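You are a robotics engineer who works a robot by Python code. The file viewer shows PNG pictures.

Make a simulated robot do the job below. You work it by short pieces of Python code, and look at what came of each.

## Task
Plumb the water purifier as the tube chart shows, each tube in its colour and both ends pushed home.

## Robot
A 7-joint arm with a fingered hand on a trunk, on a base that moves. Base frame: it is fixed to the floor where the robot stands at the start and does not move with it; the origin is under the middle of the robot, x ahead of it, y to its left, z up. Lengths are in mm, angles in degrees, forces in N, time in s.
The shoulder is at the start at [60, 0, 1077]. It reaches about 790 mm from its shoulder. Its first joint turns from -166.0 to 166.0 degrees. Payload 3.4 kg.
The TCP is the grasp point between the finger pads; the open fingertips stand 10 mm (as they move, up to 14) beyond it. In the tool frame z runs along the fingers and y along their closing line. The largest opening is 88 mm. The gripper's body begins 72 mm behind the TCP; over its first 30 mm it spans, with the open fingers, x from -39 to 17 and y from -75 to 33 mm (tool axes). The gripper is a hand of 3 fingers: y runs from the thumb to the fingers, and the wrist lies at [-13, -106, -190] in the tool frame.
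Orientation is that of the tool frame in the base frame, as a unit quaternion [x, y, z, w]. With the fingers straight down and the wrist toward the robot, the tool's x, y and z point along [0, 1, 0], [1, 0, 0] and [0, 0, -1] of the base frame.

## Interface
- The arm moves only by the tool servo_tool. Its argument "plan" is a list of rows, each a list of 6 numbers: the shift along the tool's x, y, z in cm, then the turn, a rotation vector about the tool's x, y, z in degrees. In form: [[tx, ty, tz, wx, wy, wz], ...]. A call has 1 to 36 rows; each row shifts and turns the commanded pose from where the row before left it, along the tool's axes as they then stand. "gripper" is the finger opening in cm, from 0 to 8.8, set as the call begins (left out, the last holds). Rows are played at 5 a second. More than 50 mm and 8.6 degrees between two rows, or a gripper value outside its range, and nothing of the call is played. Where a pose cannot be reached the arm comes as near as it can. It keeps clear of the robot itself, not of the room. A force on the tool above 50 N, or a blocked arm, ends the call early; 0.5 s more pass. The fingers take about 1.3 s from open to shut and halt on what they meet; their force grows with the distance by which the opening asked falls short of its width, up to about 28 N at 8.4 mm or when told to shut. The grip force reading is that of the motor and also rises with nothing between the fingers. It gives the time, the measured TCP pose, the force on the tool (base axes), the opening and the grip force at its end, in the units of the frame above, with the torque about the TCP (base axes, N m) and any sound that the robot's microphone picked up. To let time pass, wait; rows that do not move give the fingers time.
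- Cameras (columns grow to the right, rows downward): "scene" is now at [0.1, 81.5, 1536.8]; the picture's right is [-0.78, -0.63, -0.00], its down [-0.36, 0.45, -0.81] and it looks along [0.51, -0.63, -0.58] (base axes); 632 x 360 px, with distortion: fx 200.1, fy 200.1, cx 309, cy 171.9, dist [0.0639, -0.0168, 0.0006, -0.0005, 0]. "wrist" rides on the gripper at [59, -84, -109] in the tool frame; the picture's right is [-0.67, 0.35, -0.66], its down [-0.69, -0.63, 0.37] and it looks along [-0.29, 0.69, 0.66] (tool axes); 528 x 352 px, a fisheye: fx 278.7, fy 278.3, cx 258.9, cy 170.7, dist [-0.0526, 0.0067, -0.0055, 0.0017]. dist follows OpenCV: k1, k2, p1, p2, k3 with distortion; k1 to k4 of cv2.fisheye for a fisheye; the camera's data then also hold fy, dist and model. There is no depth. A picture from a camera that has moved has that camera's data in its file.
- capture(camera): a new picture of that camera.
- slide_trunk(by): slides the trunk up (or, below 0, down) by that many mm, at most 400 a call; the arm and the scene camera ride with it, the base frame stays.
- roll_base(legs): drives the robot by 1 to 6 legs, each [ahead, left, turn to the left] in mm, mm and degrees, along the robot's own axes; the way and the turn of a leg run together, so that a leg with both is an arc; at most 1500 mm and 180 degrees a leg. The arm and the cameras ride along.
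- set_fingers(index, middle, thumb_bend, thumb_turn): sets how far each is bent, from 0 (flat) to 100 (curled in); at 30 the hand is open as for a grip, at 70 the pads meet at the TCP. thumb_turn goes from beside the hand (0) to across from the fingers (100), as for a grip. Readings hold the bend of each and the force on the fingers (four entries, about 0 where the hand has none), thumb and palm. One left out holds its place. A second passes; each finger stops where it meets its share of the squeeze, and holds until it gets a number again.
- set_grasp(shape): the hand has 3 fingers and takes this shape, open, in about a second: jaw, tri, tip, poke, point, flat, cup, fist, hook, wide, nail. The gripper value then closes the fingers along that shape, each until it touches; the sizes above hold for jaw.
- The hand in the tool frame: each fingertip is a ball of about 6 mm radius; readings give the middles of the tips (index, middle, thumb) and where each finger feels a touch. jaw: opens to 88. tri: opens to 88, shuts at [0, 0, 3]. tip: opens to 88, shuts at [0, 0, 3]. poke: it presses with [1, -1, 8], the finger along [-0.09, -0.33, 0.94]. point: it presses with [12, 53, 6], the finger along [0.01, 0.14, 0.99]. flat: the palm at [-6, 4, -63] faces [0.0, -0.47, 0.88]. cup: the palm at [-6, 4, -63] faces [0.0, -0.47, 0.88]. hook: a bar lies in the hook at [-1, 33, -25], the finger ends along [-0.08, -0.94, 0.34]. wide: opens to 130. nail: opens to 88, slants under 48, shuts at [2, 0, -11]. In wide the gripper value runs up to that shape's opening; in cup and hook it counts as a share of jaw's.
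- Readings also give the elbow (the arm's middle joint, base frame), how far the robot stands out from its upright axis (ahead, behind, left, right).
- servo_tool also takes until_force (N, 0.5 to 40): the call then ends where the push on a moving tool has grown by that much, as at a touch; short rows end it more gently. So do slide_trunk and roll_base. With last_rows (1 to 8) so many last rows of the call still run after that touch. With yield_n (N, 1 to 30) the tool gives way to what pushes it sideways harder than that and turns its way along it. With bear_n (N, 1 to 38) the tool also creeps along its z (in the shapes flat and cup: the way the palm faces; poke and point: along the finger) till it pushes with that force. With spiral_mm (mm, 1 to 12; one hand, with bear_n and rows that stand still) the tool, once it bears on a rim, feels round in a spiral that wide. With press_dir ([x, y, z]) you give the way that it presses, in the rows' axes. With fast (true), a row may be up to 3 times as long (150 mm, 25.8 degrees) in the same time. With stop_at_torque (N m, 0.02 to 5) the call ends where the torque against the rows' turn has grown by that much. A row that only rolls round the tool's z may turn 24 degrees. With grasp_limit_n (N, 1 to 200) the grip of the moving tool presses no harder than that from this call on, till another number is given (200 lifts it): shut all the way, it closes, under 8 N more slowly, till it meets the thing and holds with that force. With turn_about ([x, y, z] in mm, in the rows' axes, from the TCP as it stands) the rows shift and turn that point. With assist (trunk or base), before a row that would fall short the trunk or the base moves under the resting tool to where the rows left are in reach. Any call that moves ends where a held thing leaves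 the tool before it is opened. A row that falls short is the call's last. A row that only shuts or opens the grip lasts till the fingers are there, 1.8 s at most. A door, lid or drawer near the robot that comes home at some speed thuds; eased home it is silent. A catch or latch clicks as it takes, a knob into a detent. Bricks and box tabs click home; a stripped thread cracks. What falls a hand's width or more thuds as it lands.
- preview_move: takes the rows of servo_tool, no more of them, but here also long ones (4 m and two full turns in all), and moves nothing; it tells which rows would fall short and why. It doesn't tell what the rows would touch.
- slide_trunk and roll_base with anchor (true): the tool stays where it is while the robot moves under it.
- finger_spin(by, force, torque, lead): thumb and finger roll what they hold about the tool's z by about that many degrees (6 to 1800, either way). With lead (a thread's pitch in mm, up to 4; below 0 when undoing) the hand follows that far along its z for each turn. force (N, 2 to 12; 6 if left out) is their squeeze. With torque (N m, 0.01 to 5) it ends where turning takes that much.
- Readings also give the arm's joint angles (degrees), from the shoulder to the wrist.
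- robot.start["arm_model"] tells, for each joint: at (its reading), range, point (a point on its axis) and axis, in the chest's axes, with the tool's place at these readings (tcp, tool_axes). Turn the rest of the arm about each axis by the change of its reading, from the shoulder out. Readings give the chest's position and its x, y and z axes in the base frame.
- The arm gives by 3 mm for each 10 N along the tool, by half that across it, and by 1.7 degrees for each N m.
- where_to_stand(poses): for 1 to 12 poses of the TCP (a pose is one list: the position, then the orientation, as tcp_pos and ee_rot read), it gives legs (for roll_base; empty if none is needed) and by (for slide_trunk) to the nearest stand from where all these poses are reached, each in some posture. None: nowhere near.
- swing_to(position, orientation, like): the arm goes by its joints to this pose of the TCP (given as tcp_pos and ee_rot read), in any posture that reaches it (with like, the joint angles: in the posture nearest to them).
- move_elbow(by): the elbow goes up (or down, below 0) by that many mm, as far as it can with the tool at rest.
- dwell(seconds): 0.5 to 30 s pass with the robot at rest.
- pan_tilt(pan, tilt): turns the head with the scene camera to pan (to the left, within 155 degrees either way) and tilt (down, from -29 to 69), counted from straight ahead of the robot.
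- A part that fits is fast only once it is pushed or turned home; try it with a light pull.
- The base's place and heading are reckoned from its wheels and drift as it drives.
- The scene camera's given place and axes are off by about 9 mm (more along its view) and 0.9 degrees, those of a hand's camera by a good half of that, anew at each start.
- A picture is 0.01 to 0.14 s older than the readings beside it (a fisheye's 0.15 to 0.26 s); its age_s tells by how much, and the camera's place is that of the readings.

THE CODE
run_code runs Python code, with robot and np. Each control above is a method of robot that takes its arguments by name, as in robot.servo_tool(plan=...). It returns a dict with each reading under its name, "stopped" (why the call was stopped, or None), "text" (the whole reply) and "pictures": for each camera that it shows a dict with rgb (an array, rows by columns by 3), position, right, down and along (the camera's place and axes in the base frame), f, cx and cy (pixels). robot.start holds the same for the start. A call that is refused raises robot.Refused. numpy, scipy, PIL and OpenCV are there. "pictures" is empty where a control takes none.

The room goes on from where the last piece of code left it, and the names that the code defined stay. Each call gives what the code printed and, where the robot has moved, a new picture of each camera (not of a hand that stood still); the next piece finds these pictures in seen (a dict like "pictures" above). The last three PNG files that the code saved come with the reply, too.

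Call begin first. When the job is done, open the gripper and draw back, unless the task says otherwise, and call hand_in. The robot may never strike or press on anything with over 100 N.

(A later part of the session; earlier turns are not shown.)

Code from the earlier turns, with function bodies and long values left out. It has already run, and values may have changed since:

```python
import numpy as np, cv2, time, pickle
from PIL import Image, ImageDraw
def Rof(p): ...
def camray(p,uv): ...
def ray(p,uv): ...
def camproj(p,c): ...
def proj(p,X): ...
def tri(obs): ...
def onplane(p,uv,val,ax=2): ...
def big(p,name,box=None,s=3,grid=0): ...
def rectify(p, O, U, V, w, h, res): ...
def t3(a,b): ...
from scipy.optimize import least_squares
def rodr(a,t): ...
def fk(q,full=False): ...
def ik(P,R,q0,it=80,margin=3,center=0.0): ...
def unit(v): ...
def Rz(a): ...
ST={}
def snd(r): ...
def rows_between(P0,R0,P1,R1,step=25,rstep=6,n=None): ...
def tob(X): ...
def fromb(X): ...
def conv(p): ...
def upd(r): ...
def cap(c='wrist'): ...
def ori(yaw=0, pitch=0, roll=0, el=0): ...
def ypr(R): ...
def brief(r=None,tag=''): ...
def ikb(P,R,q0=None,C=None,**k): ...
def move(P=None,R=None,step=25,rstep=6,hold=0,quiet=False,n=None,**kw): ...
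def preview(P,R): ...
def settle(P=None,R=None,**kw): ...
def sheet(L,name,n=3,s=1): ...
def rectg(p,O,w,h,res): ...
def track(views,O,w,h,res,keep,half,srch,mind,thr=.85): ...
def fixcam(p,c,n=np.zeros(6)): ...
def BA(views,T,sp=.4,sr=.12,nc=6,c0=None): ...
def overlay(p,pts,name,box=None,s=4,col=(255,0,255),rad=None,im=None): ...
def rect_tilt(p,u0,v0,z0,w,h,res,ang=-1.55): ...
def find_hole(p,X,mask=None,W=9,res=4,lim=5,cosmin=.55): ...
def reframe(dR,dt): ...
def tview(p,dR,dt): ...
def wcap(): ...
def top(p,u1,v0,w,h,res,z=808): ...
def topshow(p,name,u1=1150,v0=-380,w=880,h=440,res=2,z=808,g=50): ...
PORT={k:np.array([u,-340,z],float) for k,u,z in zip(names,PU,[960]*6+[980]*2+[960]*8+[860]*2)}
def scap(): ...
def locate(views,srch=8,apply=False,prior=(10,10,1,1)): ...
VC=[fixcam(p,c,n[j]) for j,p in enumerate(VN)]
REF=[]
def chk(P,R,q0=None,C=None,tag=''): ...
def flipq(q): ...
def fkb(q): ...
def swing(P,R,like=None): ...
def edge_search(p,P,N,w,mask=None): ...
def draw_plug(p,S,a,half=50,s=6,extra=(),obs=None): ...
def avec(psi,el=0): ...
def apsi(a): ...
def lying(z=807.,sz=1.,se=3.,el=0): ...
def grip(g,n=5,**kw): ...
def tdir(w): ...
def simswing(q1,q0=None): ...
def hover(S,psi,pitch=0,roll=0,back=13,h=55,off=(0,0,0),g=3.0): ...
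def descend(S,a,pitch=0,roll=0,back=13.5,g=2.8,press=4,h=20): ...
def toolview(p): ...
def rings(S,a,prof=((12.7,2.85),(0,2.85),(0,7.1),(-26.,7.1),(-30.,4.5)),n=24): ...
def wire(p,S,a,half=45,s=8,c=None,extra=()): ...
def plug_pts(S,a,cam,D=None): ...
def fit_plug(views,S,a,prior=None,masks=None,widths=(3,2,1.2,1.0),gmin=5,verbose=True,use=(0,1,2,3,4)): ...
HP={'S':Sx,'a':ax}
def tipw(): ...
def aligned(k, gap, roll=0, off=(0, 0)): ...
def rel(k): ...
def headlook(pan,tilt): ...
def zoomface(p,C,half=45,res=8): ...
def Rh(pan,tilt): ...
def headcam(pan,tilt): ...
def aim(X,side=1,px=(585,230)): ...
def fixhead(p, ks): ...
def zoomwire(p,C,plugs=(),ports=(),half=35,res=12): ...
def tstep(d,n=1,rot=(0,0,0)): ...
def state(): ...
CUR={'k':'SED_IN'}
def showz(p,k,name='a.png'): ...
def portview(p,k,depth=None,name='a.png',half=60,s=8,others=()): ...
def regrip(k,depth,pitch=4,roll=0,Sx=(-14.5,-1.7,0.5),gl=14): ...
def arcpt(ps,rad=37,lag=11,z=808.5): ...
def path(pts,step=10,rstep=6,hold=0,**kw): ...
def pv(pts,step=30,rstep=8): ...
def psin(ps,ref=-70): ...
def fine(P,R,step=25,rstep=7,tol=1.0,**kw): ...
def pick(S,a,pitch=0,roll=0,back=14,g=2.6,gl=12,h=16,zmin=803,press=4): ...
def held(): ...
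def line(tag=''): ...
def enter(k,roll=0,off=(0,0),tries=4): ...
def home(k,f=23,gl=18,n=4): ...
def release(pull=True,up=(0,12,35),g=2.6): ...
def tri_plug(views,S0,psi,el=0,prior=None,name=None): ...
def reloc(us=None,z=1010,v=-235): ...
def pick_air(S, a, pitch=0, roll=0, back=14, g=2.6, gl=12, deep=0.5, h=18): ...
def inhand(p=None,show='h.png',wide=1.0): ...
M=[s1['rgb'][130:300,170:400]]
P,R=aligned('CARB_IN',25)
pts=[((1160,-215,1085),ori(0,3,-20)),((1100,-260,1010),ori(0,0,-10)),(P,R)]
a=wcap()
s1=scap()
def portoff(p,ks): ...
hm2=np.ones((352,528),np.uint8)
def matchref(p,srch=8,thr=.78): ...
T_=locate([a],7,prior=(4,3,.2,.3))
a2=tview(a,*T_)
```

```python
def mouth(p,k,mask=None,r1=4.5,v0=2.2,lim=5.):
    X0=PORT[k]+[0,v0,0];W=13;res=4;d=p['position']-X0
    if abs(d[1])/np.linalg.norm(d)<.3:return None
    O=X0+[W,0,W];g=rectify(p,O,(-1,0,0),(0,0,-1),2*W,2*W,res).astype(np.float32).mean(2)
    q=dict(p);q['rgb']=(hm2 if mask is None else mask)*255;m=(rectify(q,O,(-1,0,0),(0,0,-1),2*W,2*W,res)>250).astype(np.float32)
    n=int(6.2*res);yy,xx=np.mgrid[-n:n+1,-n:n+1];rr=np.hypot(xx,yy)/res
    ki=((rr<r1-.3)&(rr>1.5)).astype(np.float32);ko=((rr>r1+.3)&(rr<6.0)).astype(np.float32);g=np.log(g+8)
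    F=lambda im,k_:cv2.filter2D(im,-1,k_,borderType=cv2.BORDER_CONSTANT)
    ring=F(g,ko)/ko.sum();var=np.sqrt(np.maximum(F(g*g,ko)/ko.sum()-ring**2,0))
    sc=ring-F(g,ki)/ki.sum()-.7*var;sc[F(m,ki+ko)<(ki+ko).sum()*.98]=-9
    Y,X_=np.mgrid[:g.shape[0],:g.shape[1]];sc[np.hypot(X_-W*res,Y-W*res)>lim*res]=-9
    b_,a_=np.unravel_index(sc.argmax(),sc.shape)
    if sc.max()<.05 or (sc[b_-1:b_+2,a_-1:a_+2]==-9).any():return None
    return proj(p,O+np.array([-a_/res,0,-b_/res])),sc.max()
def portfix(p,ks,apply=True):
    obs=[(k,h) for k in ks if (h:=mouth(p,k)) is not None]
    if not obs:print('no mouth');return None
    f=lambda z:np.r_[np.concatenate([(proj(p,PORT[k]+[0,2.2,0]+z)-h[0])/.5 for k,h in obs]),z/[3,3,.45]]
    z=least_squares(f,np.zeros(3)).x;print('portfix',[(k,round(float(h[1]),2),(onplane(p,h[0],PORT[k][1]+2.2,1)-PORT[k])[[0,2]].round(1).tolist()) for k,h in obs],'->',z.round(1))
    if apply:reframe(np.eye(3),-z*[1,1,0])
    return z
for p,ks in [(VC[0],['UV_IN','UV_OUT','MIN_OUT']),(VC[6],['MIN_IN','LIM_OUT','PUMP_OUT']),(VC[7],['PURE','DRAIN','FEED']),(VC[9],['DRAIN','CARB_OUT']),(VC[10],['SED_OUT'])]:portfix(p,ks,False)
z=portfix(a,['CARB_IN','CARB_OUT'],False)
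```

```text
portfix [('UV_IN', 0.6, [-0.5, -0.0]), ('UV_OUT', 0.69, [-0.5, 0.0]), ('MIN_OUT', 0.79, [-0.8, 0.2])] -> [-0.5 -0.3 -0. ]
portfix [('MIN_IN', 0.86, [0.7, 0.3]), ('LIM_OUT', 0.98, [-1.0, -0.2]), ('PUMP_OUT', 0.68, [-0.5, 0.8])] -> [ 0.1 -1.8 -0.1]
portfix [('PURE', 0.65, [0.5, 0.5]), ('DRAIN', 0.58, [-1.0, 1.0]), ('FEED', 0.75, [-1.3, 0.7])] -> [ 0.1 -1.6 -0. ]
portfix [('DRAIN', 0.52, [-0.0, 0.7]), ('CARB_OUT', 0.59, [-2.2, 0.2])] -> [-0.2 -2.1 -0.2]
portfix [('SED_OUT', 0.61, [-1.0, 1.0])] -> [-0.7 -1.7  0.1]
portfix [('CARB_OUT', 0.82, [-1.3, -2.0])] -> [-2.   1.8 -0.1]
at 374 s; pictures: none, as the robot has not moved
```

```python
V0M=0.6
def portfix(p,ks,apply=True):
    obs=[(k,h) for k in ks if (h:=mouth(p,k,v0=V0M,lim=6.5)) is not None]
    if not obs:print('no mouth');return None
    f=lambda z:np.r_[np.concatenate([(proj(p,PORT[k]+[0,V0M,0]+z)-h[0])/.7 for k,h in obs]),z/[2.5,2.5,.6]]
    z=least_squares(f,np.zeros(3)).x;print('portfix',[(k,round(float(h[1]),2),(onplane(p,h[0],PORT[k][1]+V0M,1)-PORT[k])[[0,2]].round(1).tolist()) for k,h in obs],'->',z.round(1))
    if apply:reframe(np.eye(3),-z*[1,1,0])
    return z
z=portfix(a,['CARB_IN','CARB_OUT'])
ok=enter('CARB_IN');print(ok);a=wcap();inhand();print(rel('CARB_IN'))
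```

```text
portfix [('CARB_OUT', 0.82, [-0.5, -3.5])] -> [-1.8  3.  -0.2]
pre t 375.5 tip [-0.4  3.1  0.8] F [ 0.4  0.4 -1.1] T [ 0.   -0.02 -0.03] w 7.0 x [6.4, -7.0, -0.2]  
in t 377.1 tip [ 1.7 -7.3  0.5] F [-1.5  2.6 -0.4] T [0.04 0.01 0.  ] w 7.0 x [7.3, -7.0, 0.5]  
True
inhand S [-12.   -0.9   3.6] zc 3.3 yaw -0.4 pitch 1.7 grid [  2.5   2.  -13. ] sc 5.71 w 7.0 touch z [3.1, 3.1, 3.1]
[ 1.6 -5.7 -1.7]
at 377 s; pictures: scene, wrist, h.png
```

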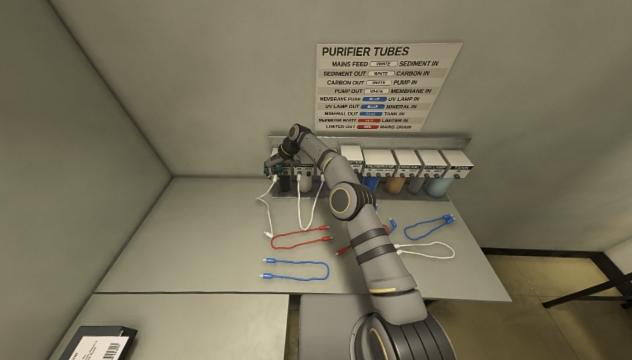

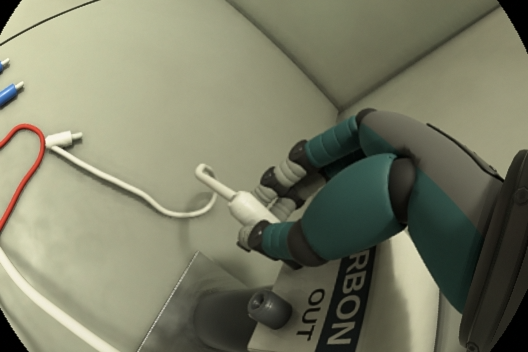

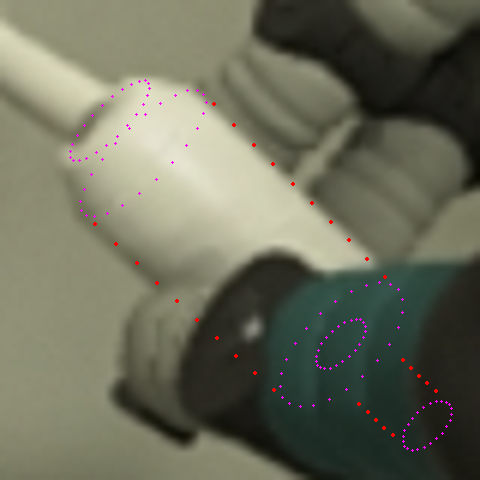

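```python
brief()
def reorient(R1,n=2):
    C=ST['P']+ST['R']@(HP['S']+HP['a']*2);P1=C-R1@(HP['S']+HP['a']*2)
    r=upd(robot.servo_tool(plan=rows_between(ST['P'],ST['R'],P1+[-0.8,0,0],R1,n=n)));line('turn')
reorient(ori(0,1.5,-8))
ok=home('CARB_IN');print(ok)
if ok:
    release();portview(ST['wopen'],'CARB_IN',11.5,half=90,s=5,others=['CARB_OUT'])
```

```text
t 377.1 P [1061.7 -320.9  963.7] ypr [ 0.6 -3.   0.1] F [-1.5  2.6 -0.4] w 7.0 ff 14.3 q [-10, 71, 37, 31, 0, 70, -68] Cz 1102  
turn t 378.2 tip [-0.  -6.3 -0.4] F [ 0.5  3.7 -0.6] T [ 0.    0.   -0.04] w 7.0 x [7.3, -7.5, -0.8]  
push t 379.7 tip [  0.4 -13.6  -1.2] F [ 1.2 12.2 -0.7] T [ 0.07  0.01 -0.01] w 6.4 x [7.3, -7.8, 1.8]  snap
True
ease t 380.3 tip [  0.3 -12.5  -0.6] F [ 0.1  7.8 -0.1] T [ 0.06 -0.01  0.01] w 6.4 x [7.3, -7.9, -0.6]  
pull t 381.3 tip [ -2.2 -10.1  -0.7] F [ 1.7 -4.3 -1. ] T [ 0.03 -0.02 -0.03] w 6.6 x [6.0, -7.9, -2.4]  
open t 383.8 tip [-2.4 -9.6 -0.4] F [ 0.1 -0.1 -0.2] T [-0.02  0.05  0.02] w 25.5 x [7.2, -8.4, 0.0]
at 385 s; pictures: scene, wrist, a.png
```

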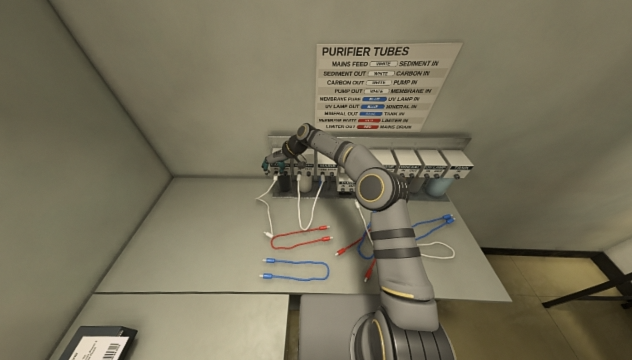

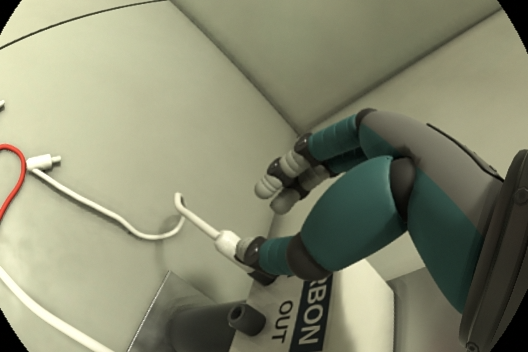

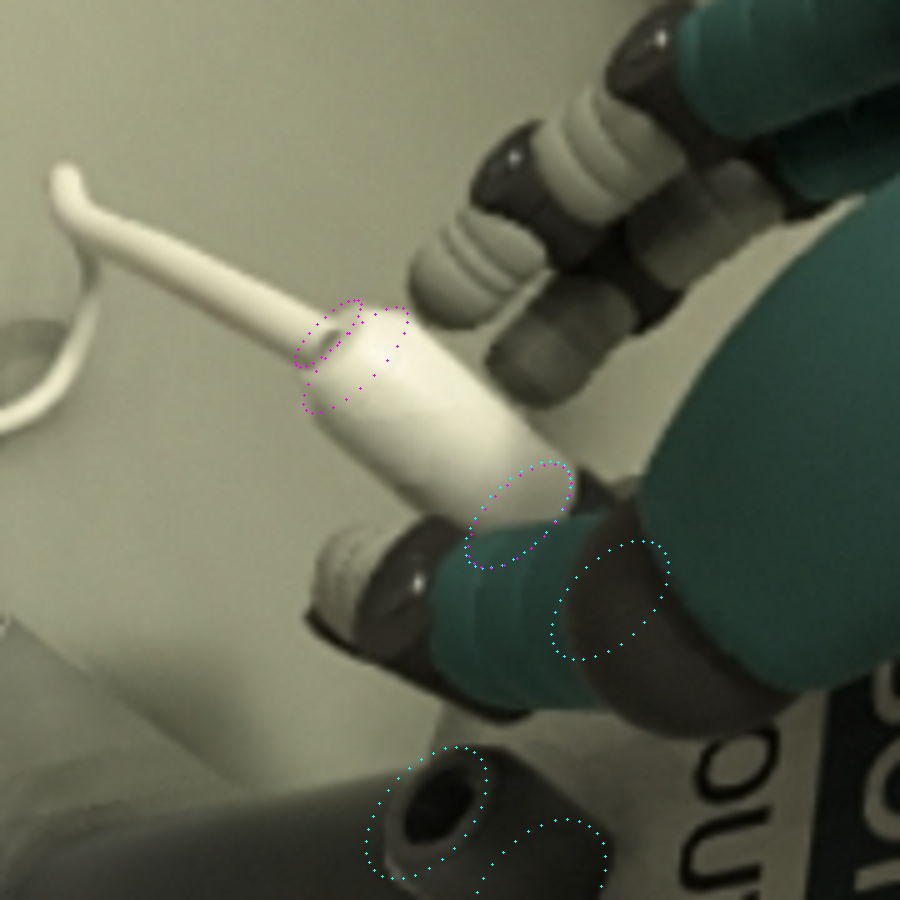

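```python
pts=[((1050,-250,1010),ori(0,0,0)),((1040,-170,950),ori(0,0,10)),((1045,-165,885),ori(10,0,15))]
pv(pts);path(pts[:2]);fine(*pts[2]);a=wcap();brief()
topshow(a,'a.png',1200,-280,250,250,4.5)
```

```text
every row is in reach
path err 3.5 t 389.0 P [1039.2 -170.   953.5] ypr [-0.  -0.  10.2] F [0.  0.5 0.7] w 25.5 ff 0.2 q [1, 35, 40, 97, 1, 40, -59] Cz 1103  
 t 390.7 P [1043.2 -166.1  884.9] ypr [ 9.8  0.1 14.9] F [ 0.3  0.5 -0.1] w 25.5 ff 0.0 q [-5, 45, 35, 93, -6, 38, -64] Cz 1103
at 391 s; pictures: scene, wrist, a.png
```

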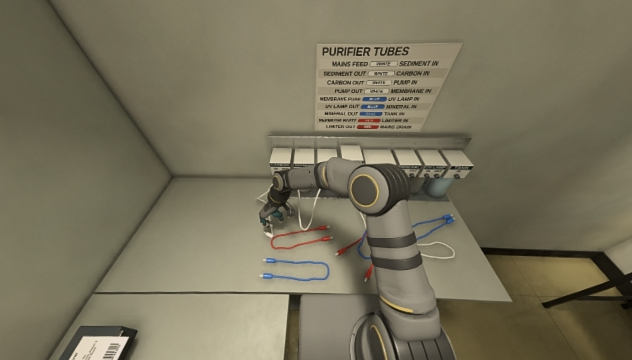

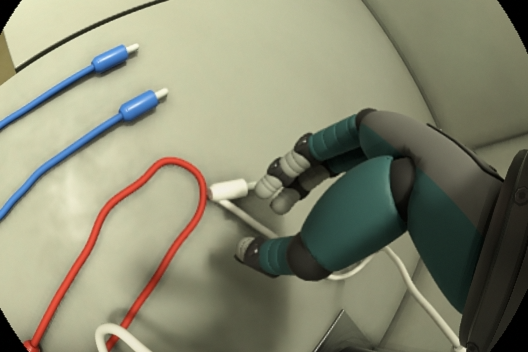

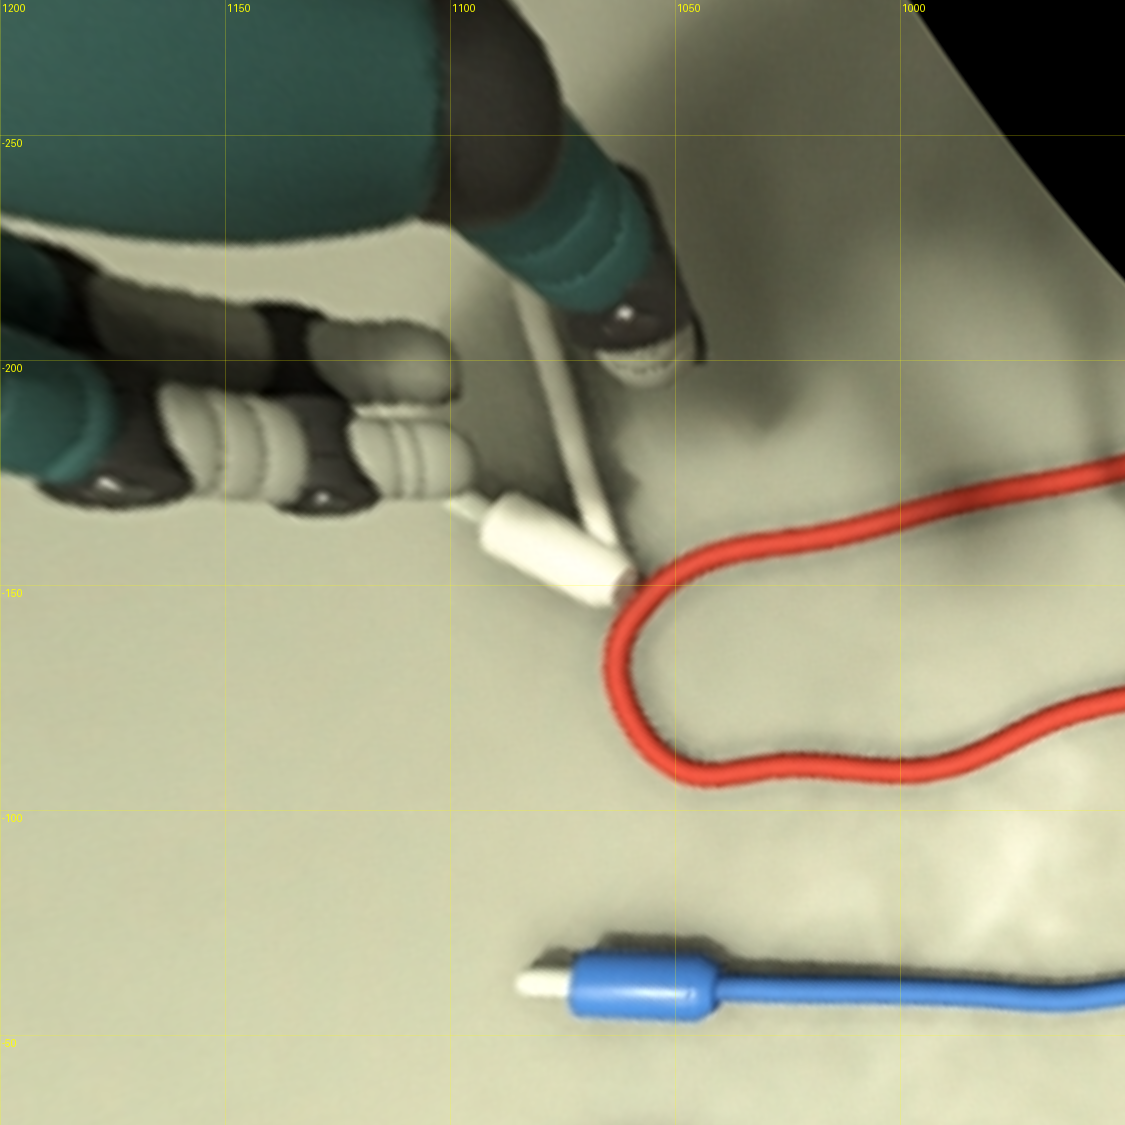

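```python
def swivel(S,a,ps1,R,rad=37,z=808.5):
    ps0=apsi(a)[0];ps1=psin(ps1,ps0);sg=np.sign(ps1-ps0);J=S-a*30
    if ST['r']['shape']!='poke':upd(robot.set_grasp(shape='poke'))
    tp=np.array([1.,3.5,3.5])
    def pt(ps,lag,zz):
        av=avec(ps);n=np.array([av[1],-av[0],0])*sg;X_=J+av*rad+n*lag;X_[2]=zz;return X_-R@tp
    fine(pt(ps0,11.5,828),R)
    path([(pt(ps0,11.5,z),R)],step=4,hold=1,until_force=4)
    if not ST['r']['stopped']:
        n=max(2,int(abs(ps1-ps0)/8));path([(pt(p_,8.5,z),R) for p_ in np.linspace(ps0,ps1,n+1)[1:]],step=6,hold=2,until_force=6)
        move(pt(ps1,12,z+4),R,quiet=True)
    move(ST['P']+[0,0,35],step=15,quiet=True)
def totri(g=2.4):
    upd(robot.set_grasp(shape='tri'));upd(robot.servo_tool(plan=[[0]*6]*2,gripper=g))
Sa,aa=fit_plug([a],(1088,-164,807),avec(63),prior=lying(sz=.3,se=2),masks=[hm2],use=(0,1,2,3))
chk((1077,-151,810),ori(90))
swivel(Sa,aa,92,ori(10,0,5))
move(ST['P']+[0,0,25],quiet=True);totri(2.0)
pts=[((1095,-150,865),ori(55,0,5)),((1098,-140,855),ori(88,0,5))];pv(pts);path(pts[:1],step=20);fine(*pts[1]);a=wcap();brief()
topshow(a,'a.png',1160,-230,160,160,6,g=20)
```

```text
fit S [1088.78 -163.86  807.01] a [0.892, -0.452, 0.001] psi,el [63.1  0. ] n [[15, 0, 3, 0, 0]] rms 0.55
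 q [ -24   86   42   35  -19   94 -135] e 0.0 elbow [ 878.  -47. 1094.] wrist [1090. -257. 1000.] ext 566
path err 1.8 t 395.3 P [1086.9 -178.5  810.6] ypr [9.6 0.3 5.4] F [-0.3 -0.1  0.1] w 0.4 ff 0.2 q [-5, 64, 38, 83, -5, 30, -72] Cz 1103  
path err 0.8 t 397.1 P [1096.7 -159.8  812.2] ypr [10.1 -0.   4.9] F [-0.8 -1.1  0.3] w 0.4 ff 0.0 q [-6, 62, 38, 87, -5, 28, -71] Cz 1103  
every row is in reach
path err 3.0 t 404.3 P [1096.  -149.5  867.8] ypr [55.4 -0.   4.9] F [-0.3  0.1 -0.2] w 19.5 ff 0.1 q [-10, 68, 47, 66, -13, 67, -101] Cz 1103  
 t 406.4 P [1097.3 -140.6  853.9] ypr [88.2 -0.1  5.2] F [-0.1  0.4  0.1] w 19.5 ff 0.0 q [-21, 77, 47, 48, -22, 87, -126] Cz 1103
at 406 s; pictures: scene, wrist, a.png
```

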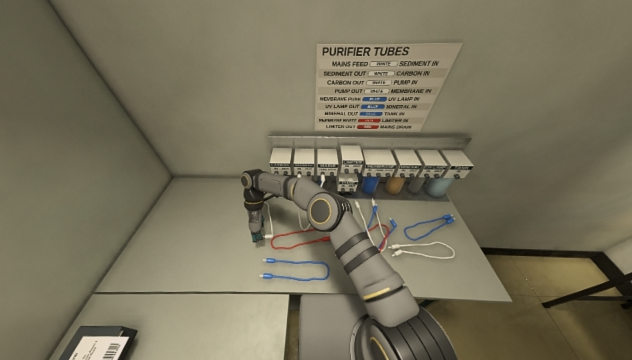

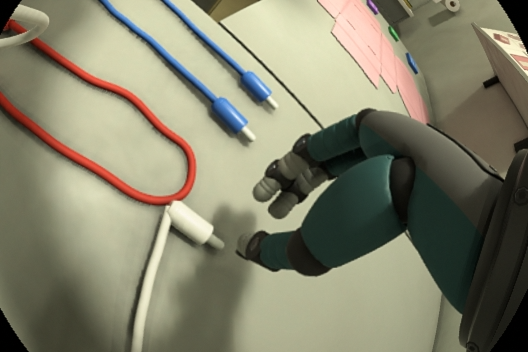

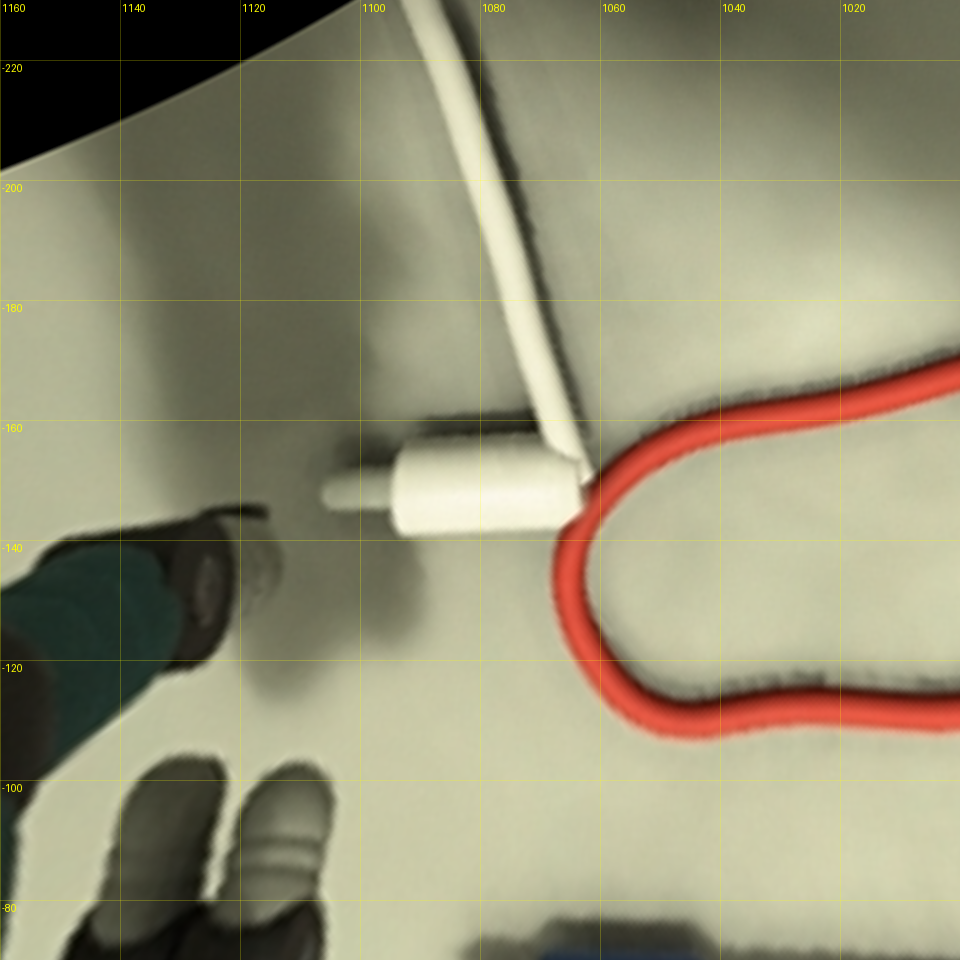

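```python
Sa,aa=fit_plug([a],(1093,-148,807),avec(92),prior=lying(sz=.3,se=2),masks=[hm2],use=(0,1,2,3))
CUR['k']='SED_OUT'
if pick(Sa,aa,g=2.0,gl=14,back=12.5):
    P,R=aligned('SED_OUT',25)
    path([(ST['P']+[0,0,20],None),((1075,-175,900),ori(55)),((1040,-225,995),ori(20)),((930,-260,1000),ori(0)),(P,R)],step=25,rstep=7,hold=2)
    state();a=wcap();inhand();s1=scap();portfix(a,['SED_OUT','DRAIN'],False);portview(a,'SED_OUT',None,half=90,s=5,others=['DRAIN']);big(s1,'b.png',(170,130,400,300),s=4)
```

```text
fit S [1092.91 -148.44  807.13] a [0.998, 0.055, 0.002] psi,el [93.1  0.1] n [[19, 10, 6, 3, 0]] rms 0.75
down t 410.8 P [1078.9 -147.8  809.4] ypr [93.   0.1  0.1] F [ 0.8 -0.4  3.5] w 19.1 ff 0.1 q [-25, 88, 45, 32, -23, 96, -136] Cz 1103  
    [0.4, 0.2, 0.0, 0.0, 2.0, 0.0] [[6.8, 17.1, 10.2], None, [3.0, -20.3, 10.2]]
   plug in tool [-13.9  -1.4   2.3] [-1.  0. -0.]
shut t 411.8 P [1078.6 -148.4  809.2] ypr [93.   0.1  0.2] F [-0.4 -1.   3.2] w 10.8 ff 13.7 q [-25, 88, 45, 32, -23, 96, -136] Cz 1103  
    [[7.0, 9.5, 3.3], [-8.2, 9.2, 3.1], [0.2, -12.9, 2.1]] [5.9, 5.9, 0.1, 0.0, 14.2, 0.1] [[7.1, 6.1, 1.8], [-7.9, 6.4, 1.7], [0.1, -10.1, 3.3]]
path err 1.1 t 416.4 P [ 928.3 -288.5  961.8] ypr [-0.2 -0.3  0.5] F [-0.2  0.4 -0.1] w 10.2 ff 14.3 q [20, 50, 44, 77, 4, 54, -81] Cz 1103  
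 t 416.4 P [ 928.3 -288.5  961.8] ypr [-0.2 -0.3  0.5] F [-0.2  0.4 -0.1] w 10.2 ff 14.3 q [20, 50, 44, 77, 4, 54, -81] Cz 1103  
   tip [ 0.9 24.6 -0.1] T [0. 0. 0.] tips [[7.9, 8.9, 3.0], [-8.3, 9.3, 2.8], [-0.3, -12.8, 1.5]] ff [6.2, 6.4, 0.0, 0.0, 12.5, 0.0] touch [[8.5, 5.7, 1.4], [-8.1, 6.1, 1.7], [0.0, -8.7, 1.4]]
inhand S [-12.1  -1.7   0.6] zc 0.2 yaw -0.7 pitch 2.2 grid [ -0.5   2.  -13. ] sc 5.93 w 10.2 touch z [1.4, 1.7, 1.4]
no mouth
at 416 s; pictures: scene, wrist, h.png, a.png, b.png
```

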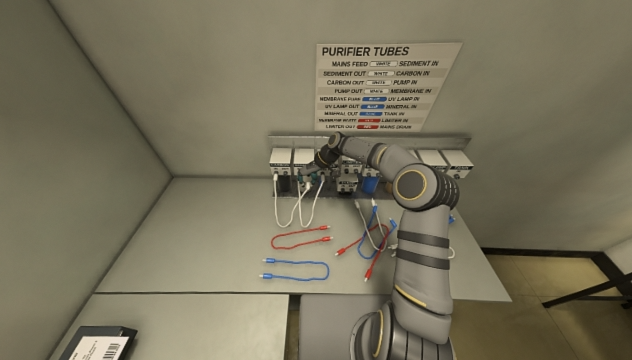

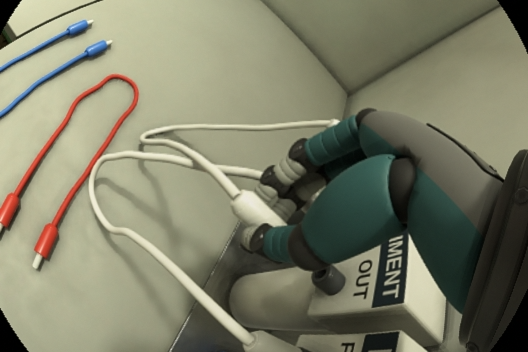

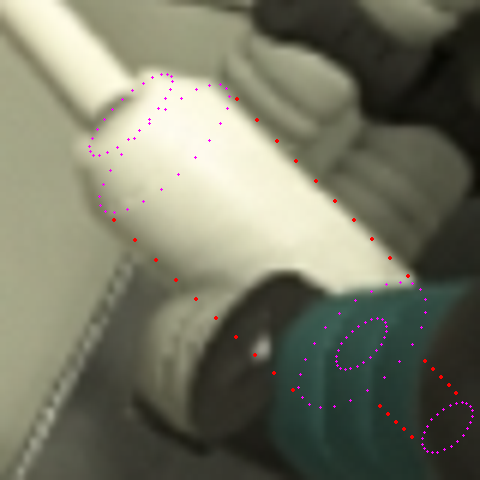

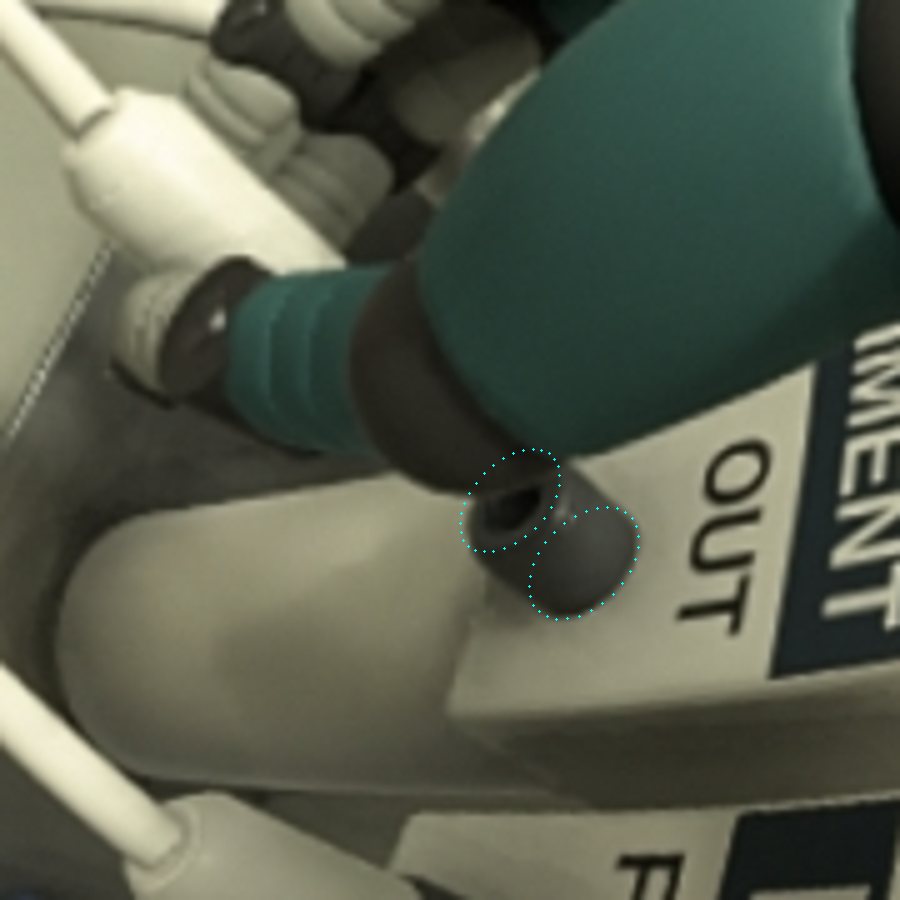

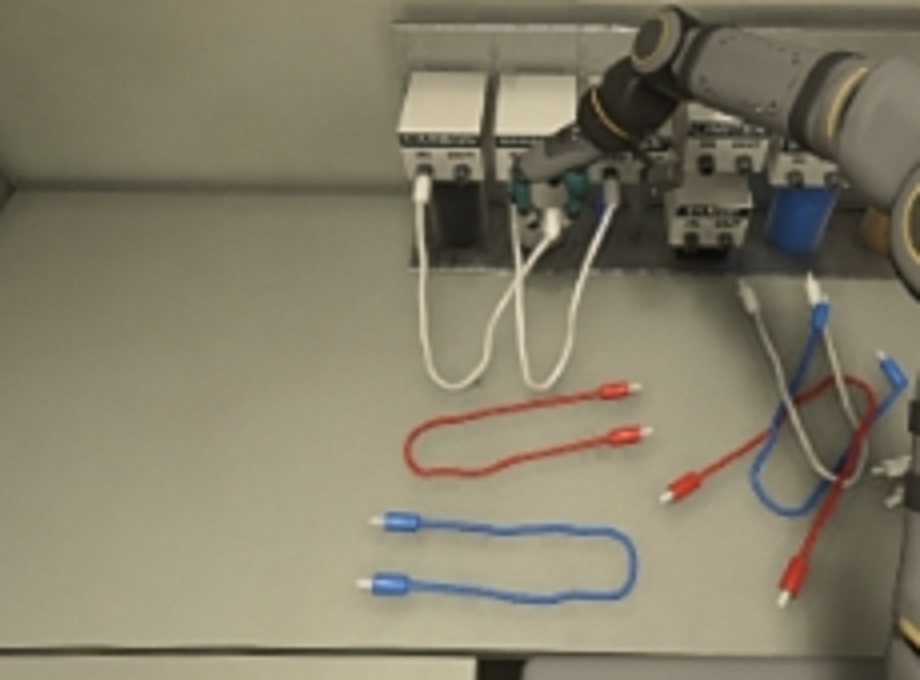

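```python
def finish(k,roll=0,others=(),off=(0,0)):
    ok=enter(k,roll,off);print('entered',ok)
    if not ok:
        wcap();inhand();print(rel(k));return False
    ok=home(k);print('snap',ok)
    if ok:
        release();portview(ST['wopen'],k,11.5,half=90,s=5,others=others)
    else:
        wcap();inhand();print(rel(k))
    return ok
finish('SED_OUT',others=['FEED'])
```

```text
pre t 417.3 tip [ 0.4  4.9 -0.5] F [1.  0.1 0. ] T [-0.02 -0.02  0.02] w 10.2 x [7.9, -8.3, -0.3]  
in t 419.1 tip [ 1.3 -6.6 -0. ] F [ 2.3  5.1 -1.4] T [-0.    0.01  0.03] w 10.2 x [8.0, -7.9, 1.1]  
adj [ 0.8  0.  -0.5] t 420.2 tip [ 0.7 -8.1 -1.6] F [0.2 5.2 0.1] T [ 0.03  0.01 -0.03] w 9.1 x [8.0, -7.9, 1.1]  
entered True
push t 421.7 tip [  2.1 -11.8  -0.6] F [-1.6 18.3  0. ] T [0.08 0.03 0.03] w 8.6 x [8.0, -7.4, 2.4]  
push t 422.6 tip [  0.9 -15.4  -1.4] F [-2.4 13.4  0.6] T [0.04 0.01 0.03] w 8.8 x [8.0, -8.2, 5.9]  
push t 423.5 tip [ -0.3 -16.8  -1.3] F [-1.9 19.7 -0.7] T [0.02 0.01 0.06] w 8.2 x [7.9, -7.6, 5.5]  
push t 424.3 tip [  0.4 -17.7  -1.4] F [-0.2 19.2 -1.8] T [0.04 0.02 0.15] w 7.9 x [7.9, -7.6, 7.7]  
snap False
inhand S [-11.5   0.3   2.5] zc 0.2 yaw 0.2 pitch 11.1 grid [  0.25  14.   -12.  ] sc 4.91 w 7.9 touch z [2.6, 2.3, 1.1]
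[  2.6 -17.   -5.2]
at 424 s; pictures: scene, wrist, h.png
```

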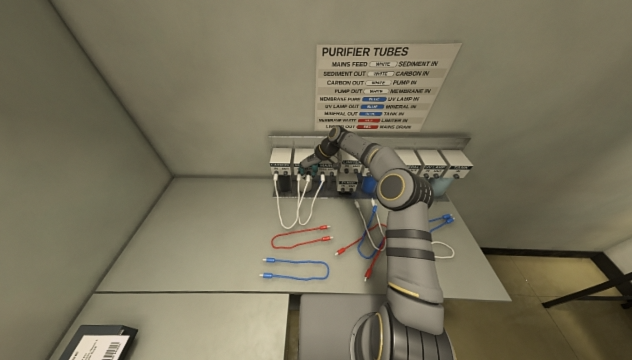

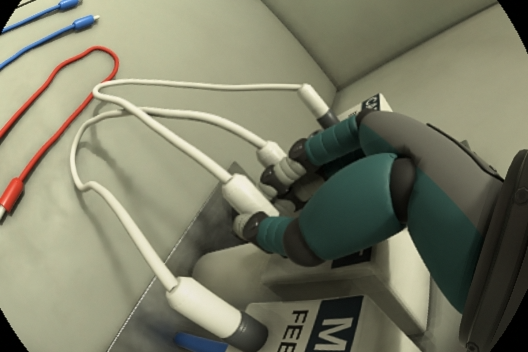

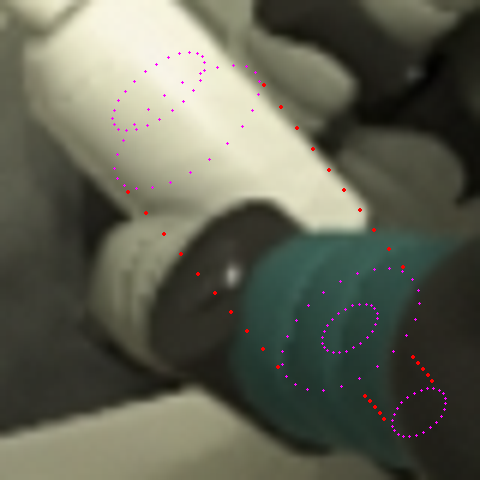

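```python
def regrip(k,depth=7.5,pitch=5,roll=0,back=21,zc=2.2,gl=19,g=2.4,lift=0):
    CUR['k']=k;R=ori(0,pitch,roll);a_t=R.T@np.array([0,-1.,0]);S_t=np.array([0,-1.5,zc])+a_t*back
    Sw=PORT[k]+[0,12.7-depth,0];P=Sw-R@S_t
    if lift: fine(P+R@np.array([4,0,-lift]),R,gripper=g)
    fine(P,R,step=6,tol=.8,gripper=g)
    HP['S']=ST['R'].T@(Sw-ST['P']);HP['a']=a_t;ST['wre']=wcap()
    r=upd(robot.servo_tool(plan=[[0]*6]*3,gripper=0,grasp_limit_n=gl));line('regrip');print('   ',r['fingertips'],r['finger forces'],r.get('touch'))
r=upd(robot.servo_tool(plan=tstep((0,4,0),1)+[[0]*6]));line('ease')
r=upd(robot.servo_tool(plan=[[0]*6]*2,gripper=2.4));line('open')
regrip('SED_OUT')
portview(ST['wre'],'SED_OUT',7.5,half=90,s=5,others=['FEED'])
```

```text
ease t 424.8 tip [  2.1 -16.   -5.6] F [-0.5 12.9 -2.3] T [ 0.03 -0.01  0.1 ] w 8.0 x [7.9, -7.6, 7.0]  
open t 427.9 tip [ -3.2 -15.5  -6.1] F [-8.5  2.1  1.7] T [-0.02 -0.05  0.04] w 23.0 x [7.1, -7.2, -0.1]  
err 7.3 1.1 t 429.1 P [ 930.  -319.3  965.3] ypr [-0.7  5.6 -0.6] F [-5.4 -1.6  3.6] w 25.0 ff 0.1 q [19, 53, 44, 72, 3, 52, -84] Cz 1102  
regrip t 432.4 tip [ 0.4 -6.2 -4.3] F [0.4 0.7 1. ] T [0.01 0.   0.02] w 8.6 x [7.6, -6.9, 0.4]  
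    [[7.6, 8.7, 3.3], [-6.9, 8.6, 2.6], [0.4, -12.0, 1.3]] [6.9, 8.0, 0.0, 0.1, 15.8, 0.0] [[5.7, 5.4, 3.3], [-6.6, 5.9, 1.7], [0.3, -8.2, 1.1]]
at 432 s; pictures: scene, wrist, a.png
```

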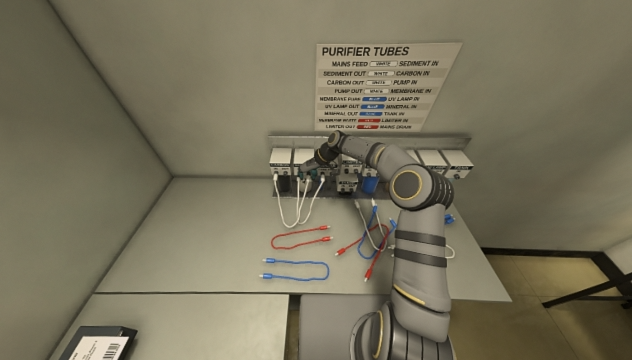

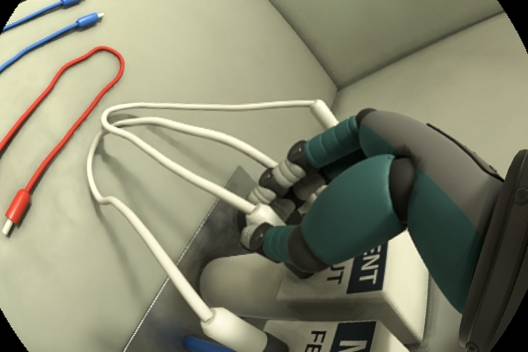

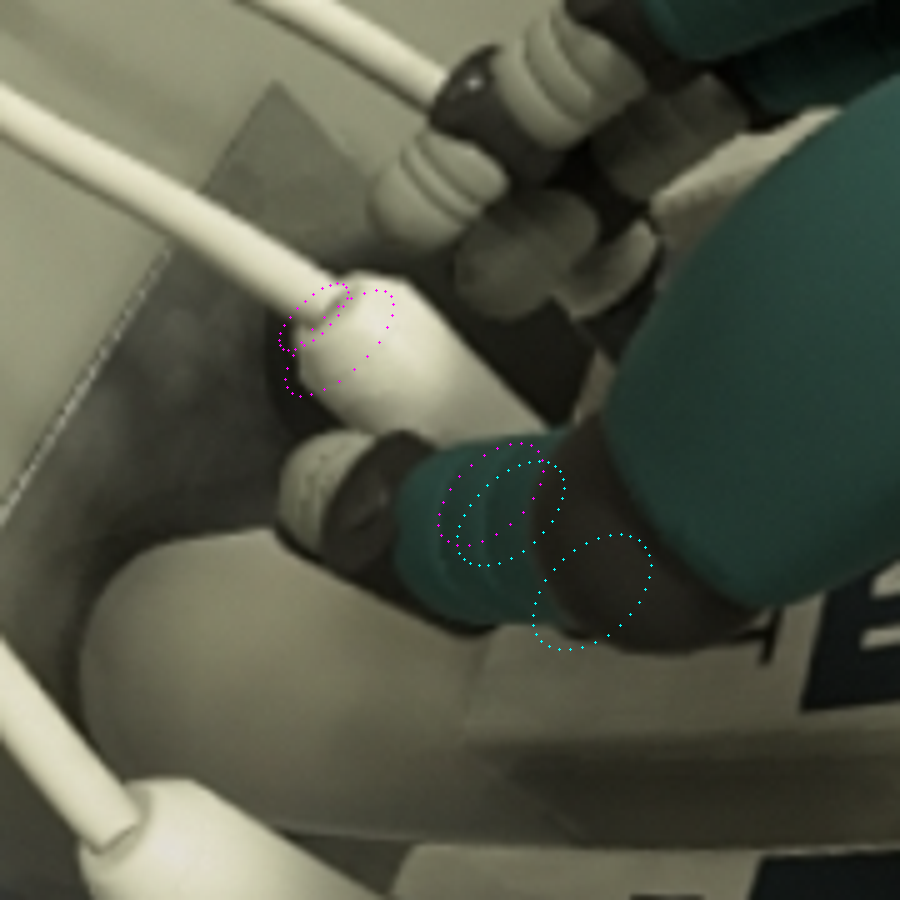

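```python
HP['S']=ST['R'].T@(PORT['SED_OUT']+[0,5.2,0]-ST['P'])
def release(pull=True,up=(0,12,35),g=2.0):
    F=ST['F'][1]
    r=upd(robot.servo_tool(plan=tstep((0,max(F,0)*.22,0),1)+[[0]*6]));line('ease')
    if pull:
        r=upd(robot.servo_tool(plan=[[0]*6]*4,bear_n=4,press_dir=tdir([0,1,0])));line('pull')
    r=upd(robot.servo_tool(plan=[[0]*6]*2,gripper=g));line('open')
    ST['wopen']=wcap()
    move(ST['P']+up,step=12,quiet=True)
ok=home('SED_OUT',f=26,gl=20,n=3);print(ok);a=wcap();portview(a,'SED_OUT',11.5,half=90,s=5,others=['FEED'])
```

```text
push t 434.7 tip [  2.1 -11.1   1.1] F [-0.5 18.4  0.2] T [ 0.02 -0.01  0.06] w 5.6 x [6.7, -5.3, 4.0]  
push t 435.6 tip [  1.  -18.1   0.4] F [-0.2 15.5 -0.1] T [ 0.05 -0.    0.07] w 4.7 x [11.1, -4.7, 5.7]  snap
True
at 436 s; pictures: scene, wrist, a.png
```

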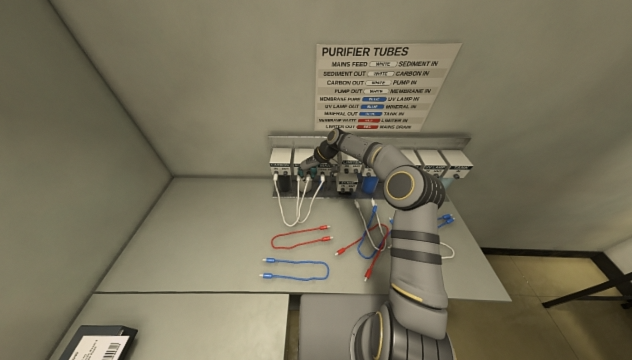

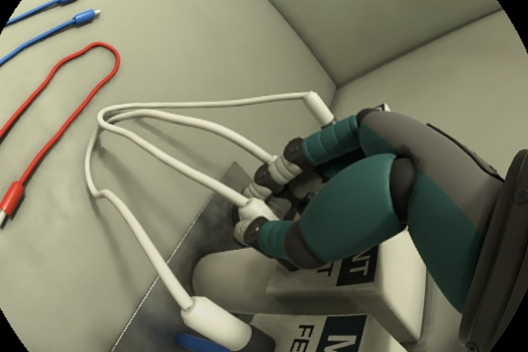

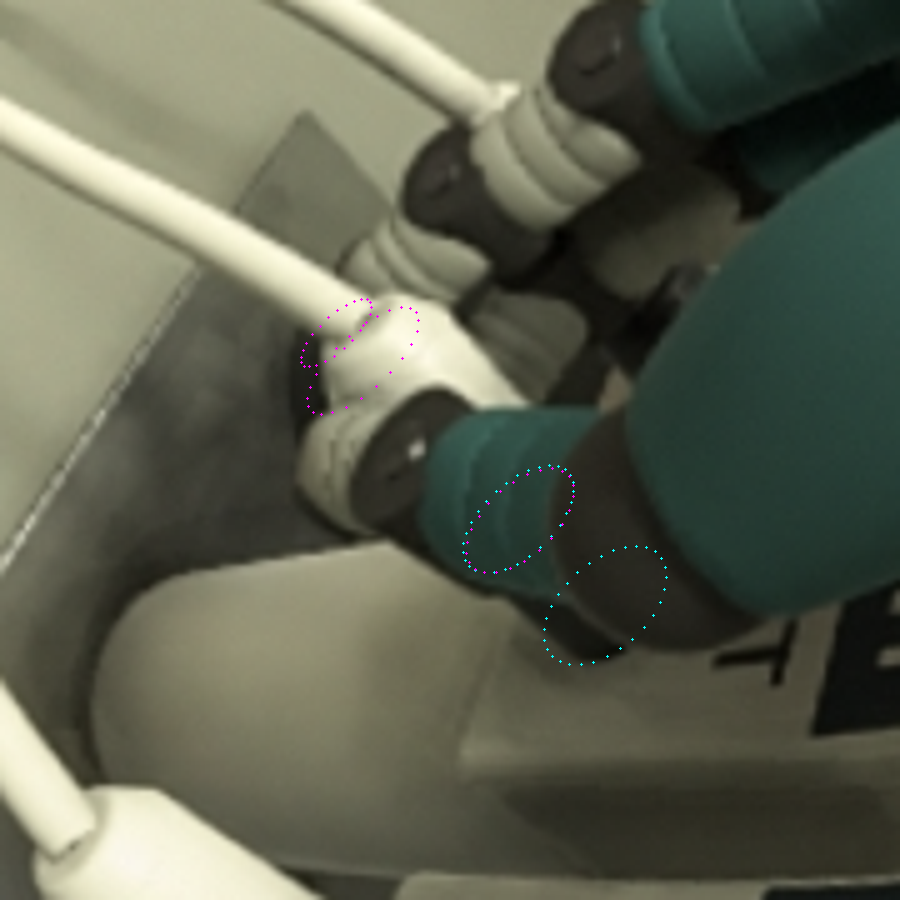

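```python
release();portview(ST['wopen'],'SED_OUT',11.5,half=90,s=5,others=['FEED'])
pts=[((880,-260,1030),ori(-10,0,0)),((860,-150,1150),ori(-20,20,0))]
pv(pts);path(pts,hold=2)
upd(robot.servo_tool(plan=[[0]*6]*2,gripper=1.2))
s1=headlook(-15,30)
def toolplane(p,O,U,V_,w,h,res): return rectify(p,ST['P']+ST['R']@np.array(O,float),ST['R']@np.array(U,float),ST['R']@np.array(V_,float),w,h,res)
print((s1['position']-ST['P'])@ST['R'])
```

```text
ease t 436.5 tip [  0.9 -15.3   0.3] F [ 0.7 13.9  0.8] T [ 0.08 -0.02  0.15] w 6.2 x [5.9, -13.0, 2.7]  
pull t 437.5 tip [  0.4 -10.7  -0.2] F [ 1.1 -5.7  0.3] T [ 0.   -0.01  0.1 ] w 5.9 x [4.9, -12.8, -0.1]  
open t 439.3 tip [ -0.8 -10.    1. ] F [-2.  -0.8  1.7] T [ 0.01 -0.04 -0.06] w 18.7 x [7.2, -6.7, -0.2]  
every row is in reach
path err 3.1 t 446.7 P [ 861.4 -152.4 1148.7] ypr [-19.9  20.   -0.1] F [-0.3  0.1 -0.7] w 19.2 ff 0.0 q [52, -32, 43, 122, 61, 66, -103] Cz 1102  
[ 191.68  -96.3  -512.44]
at 449 s; pictures: scene, wrist, a.png
```

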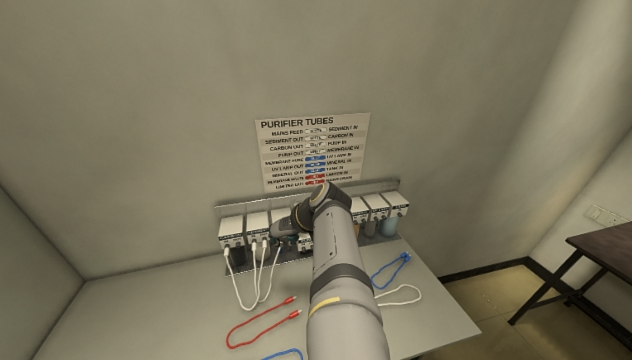

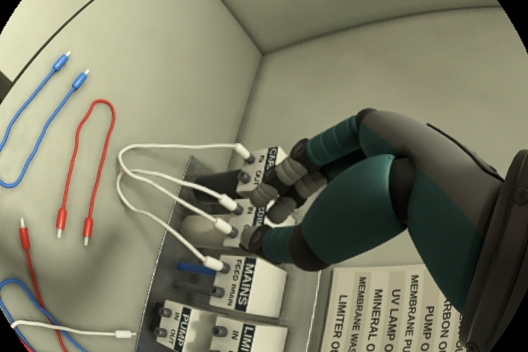

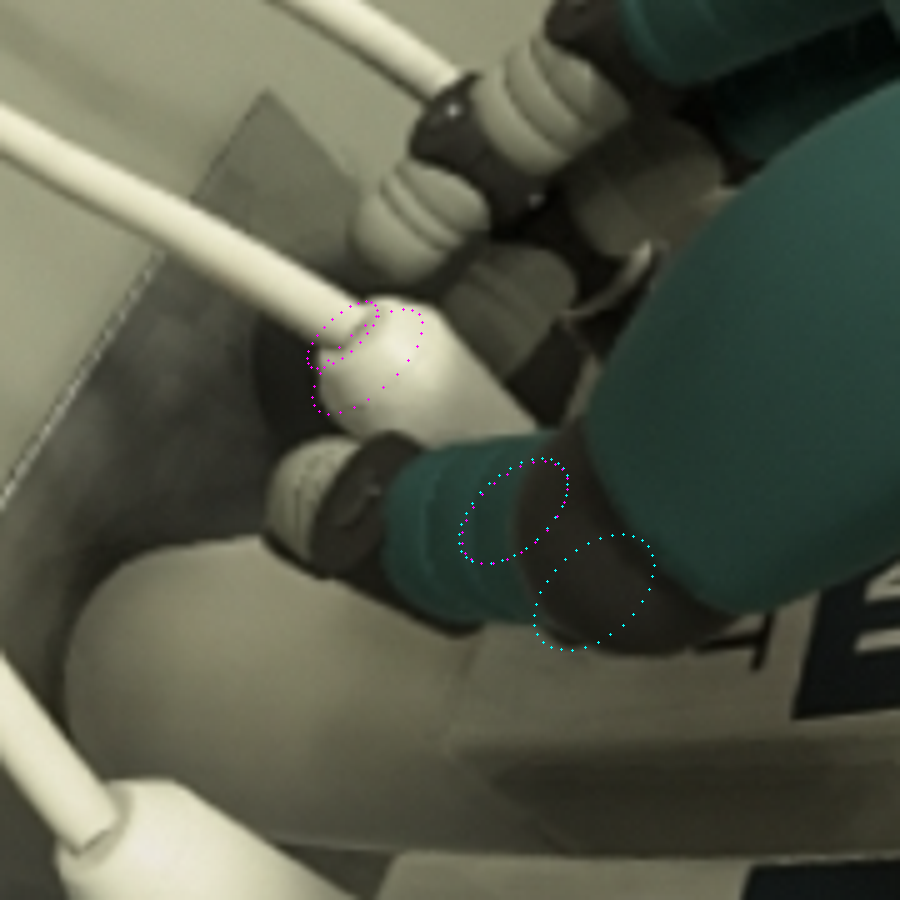

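```python
P=np.array([880,-230,1060.]);R=ori(0,42,-15)
q1,e=ikb(P,R,np.array([55,45,70,110,0,20,-100.]));print(q1,e);simswing(q1)
swing(P,R,q1)
s1=scap();cam=(s1['position']-ST['P'])@ST['R'];print(cam)
im=Image.fromarray(toolplane(s1,np.array([-13,0,-49.])+np.array([-80,0,0])+np.array([0,.6,.8])*80,(1,0,0),(0,-.6,-.8),160,330,4));d=ImageDraw.Draw(im,'RGBA')
for x in range(-90,70,10):
    X_=(x+93)*4;d.line([(X_,0),(X_,1320)],fill=(255,255,0,70));d.text((X_+2,2),str(x),fill=(255,255,0))
for s_ in range(-80,250,20):d.text((2,(s_+80)*4),'y%.0f z%.0f'%(-.6*s_,-49-.8*s_),fill=(0,255,255))
im.save('a.png')
```

```text
[  83.66   51.89   95.95  130.96    3.24    9.49 -108.42] 0.0009030176805901791
tcp [ 817. -230.  977.] [ 880. -153. 1148.] wrist [ 739. -129. 1162.] [ 778.  -67. 1331.] elbow [ 548.  110. 1266.] [ 849.  237. 1363.]
swing t 452.2 P [ 880.  -229.4 1059.4] ypr [  0.1  41.8 -14.9] F [ 0.4 -0.   0.4] w 11.1 ff 0.1 q [84, 52, 96, 131, 3, 10, -108] Cz 1102  
[   6.93  139.56 -658.43]
at 452 s; pictures: scene, wrist, a.png
```

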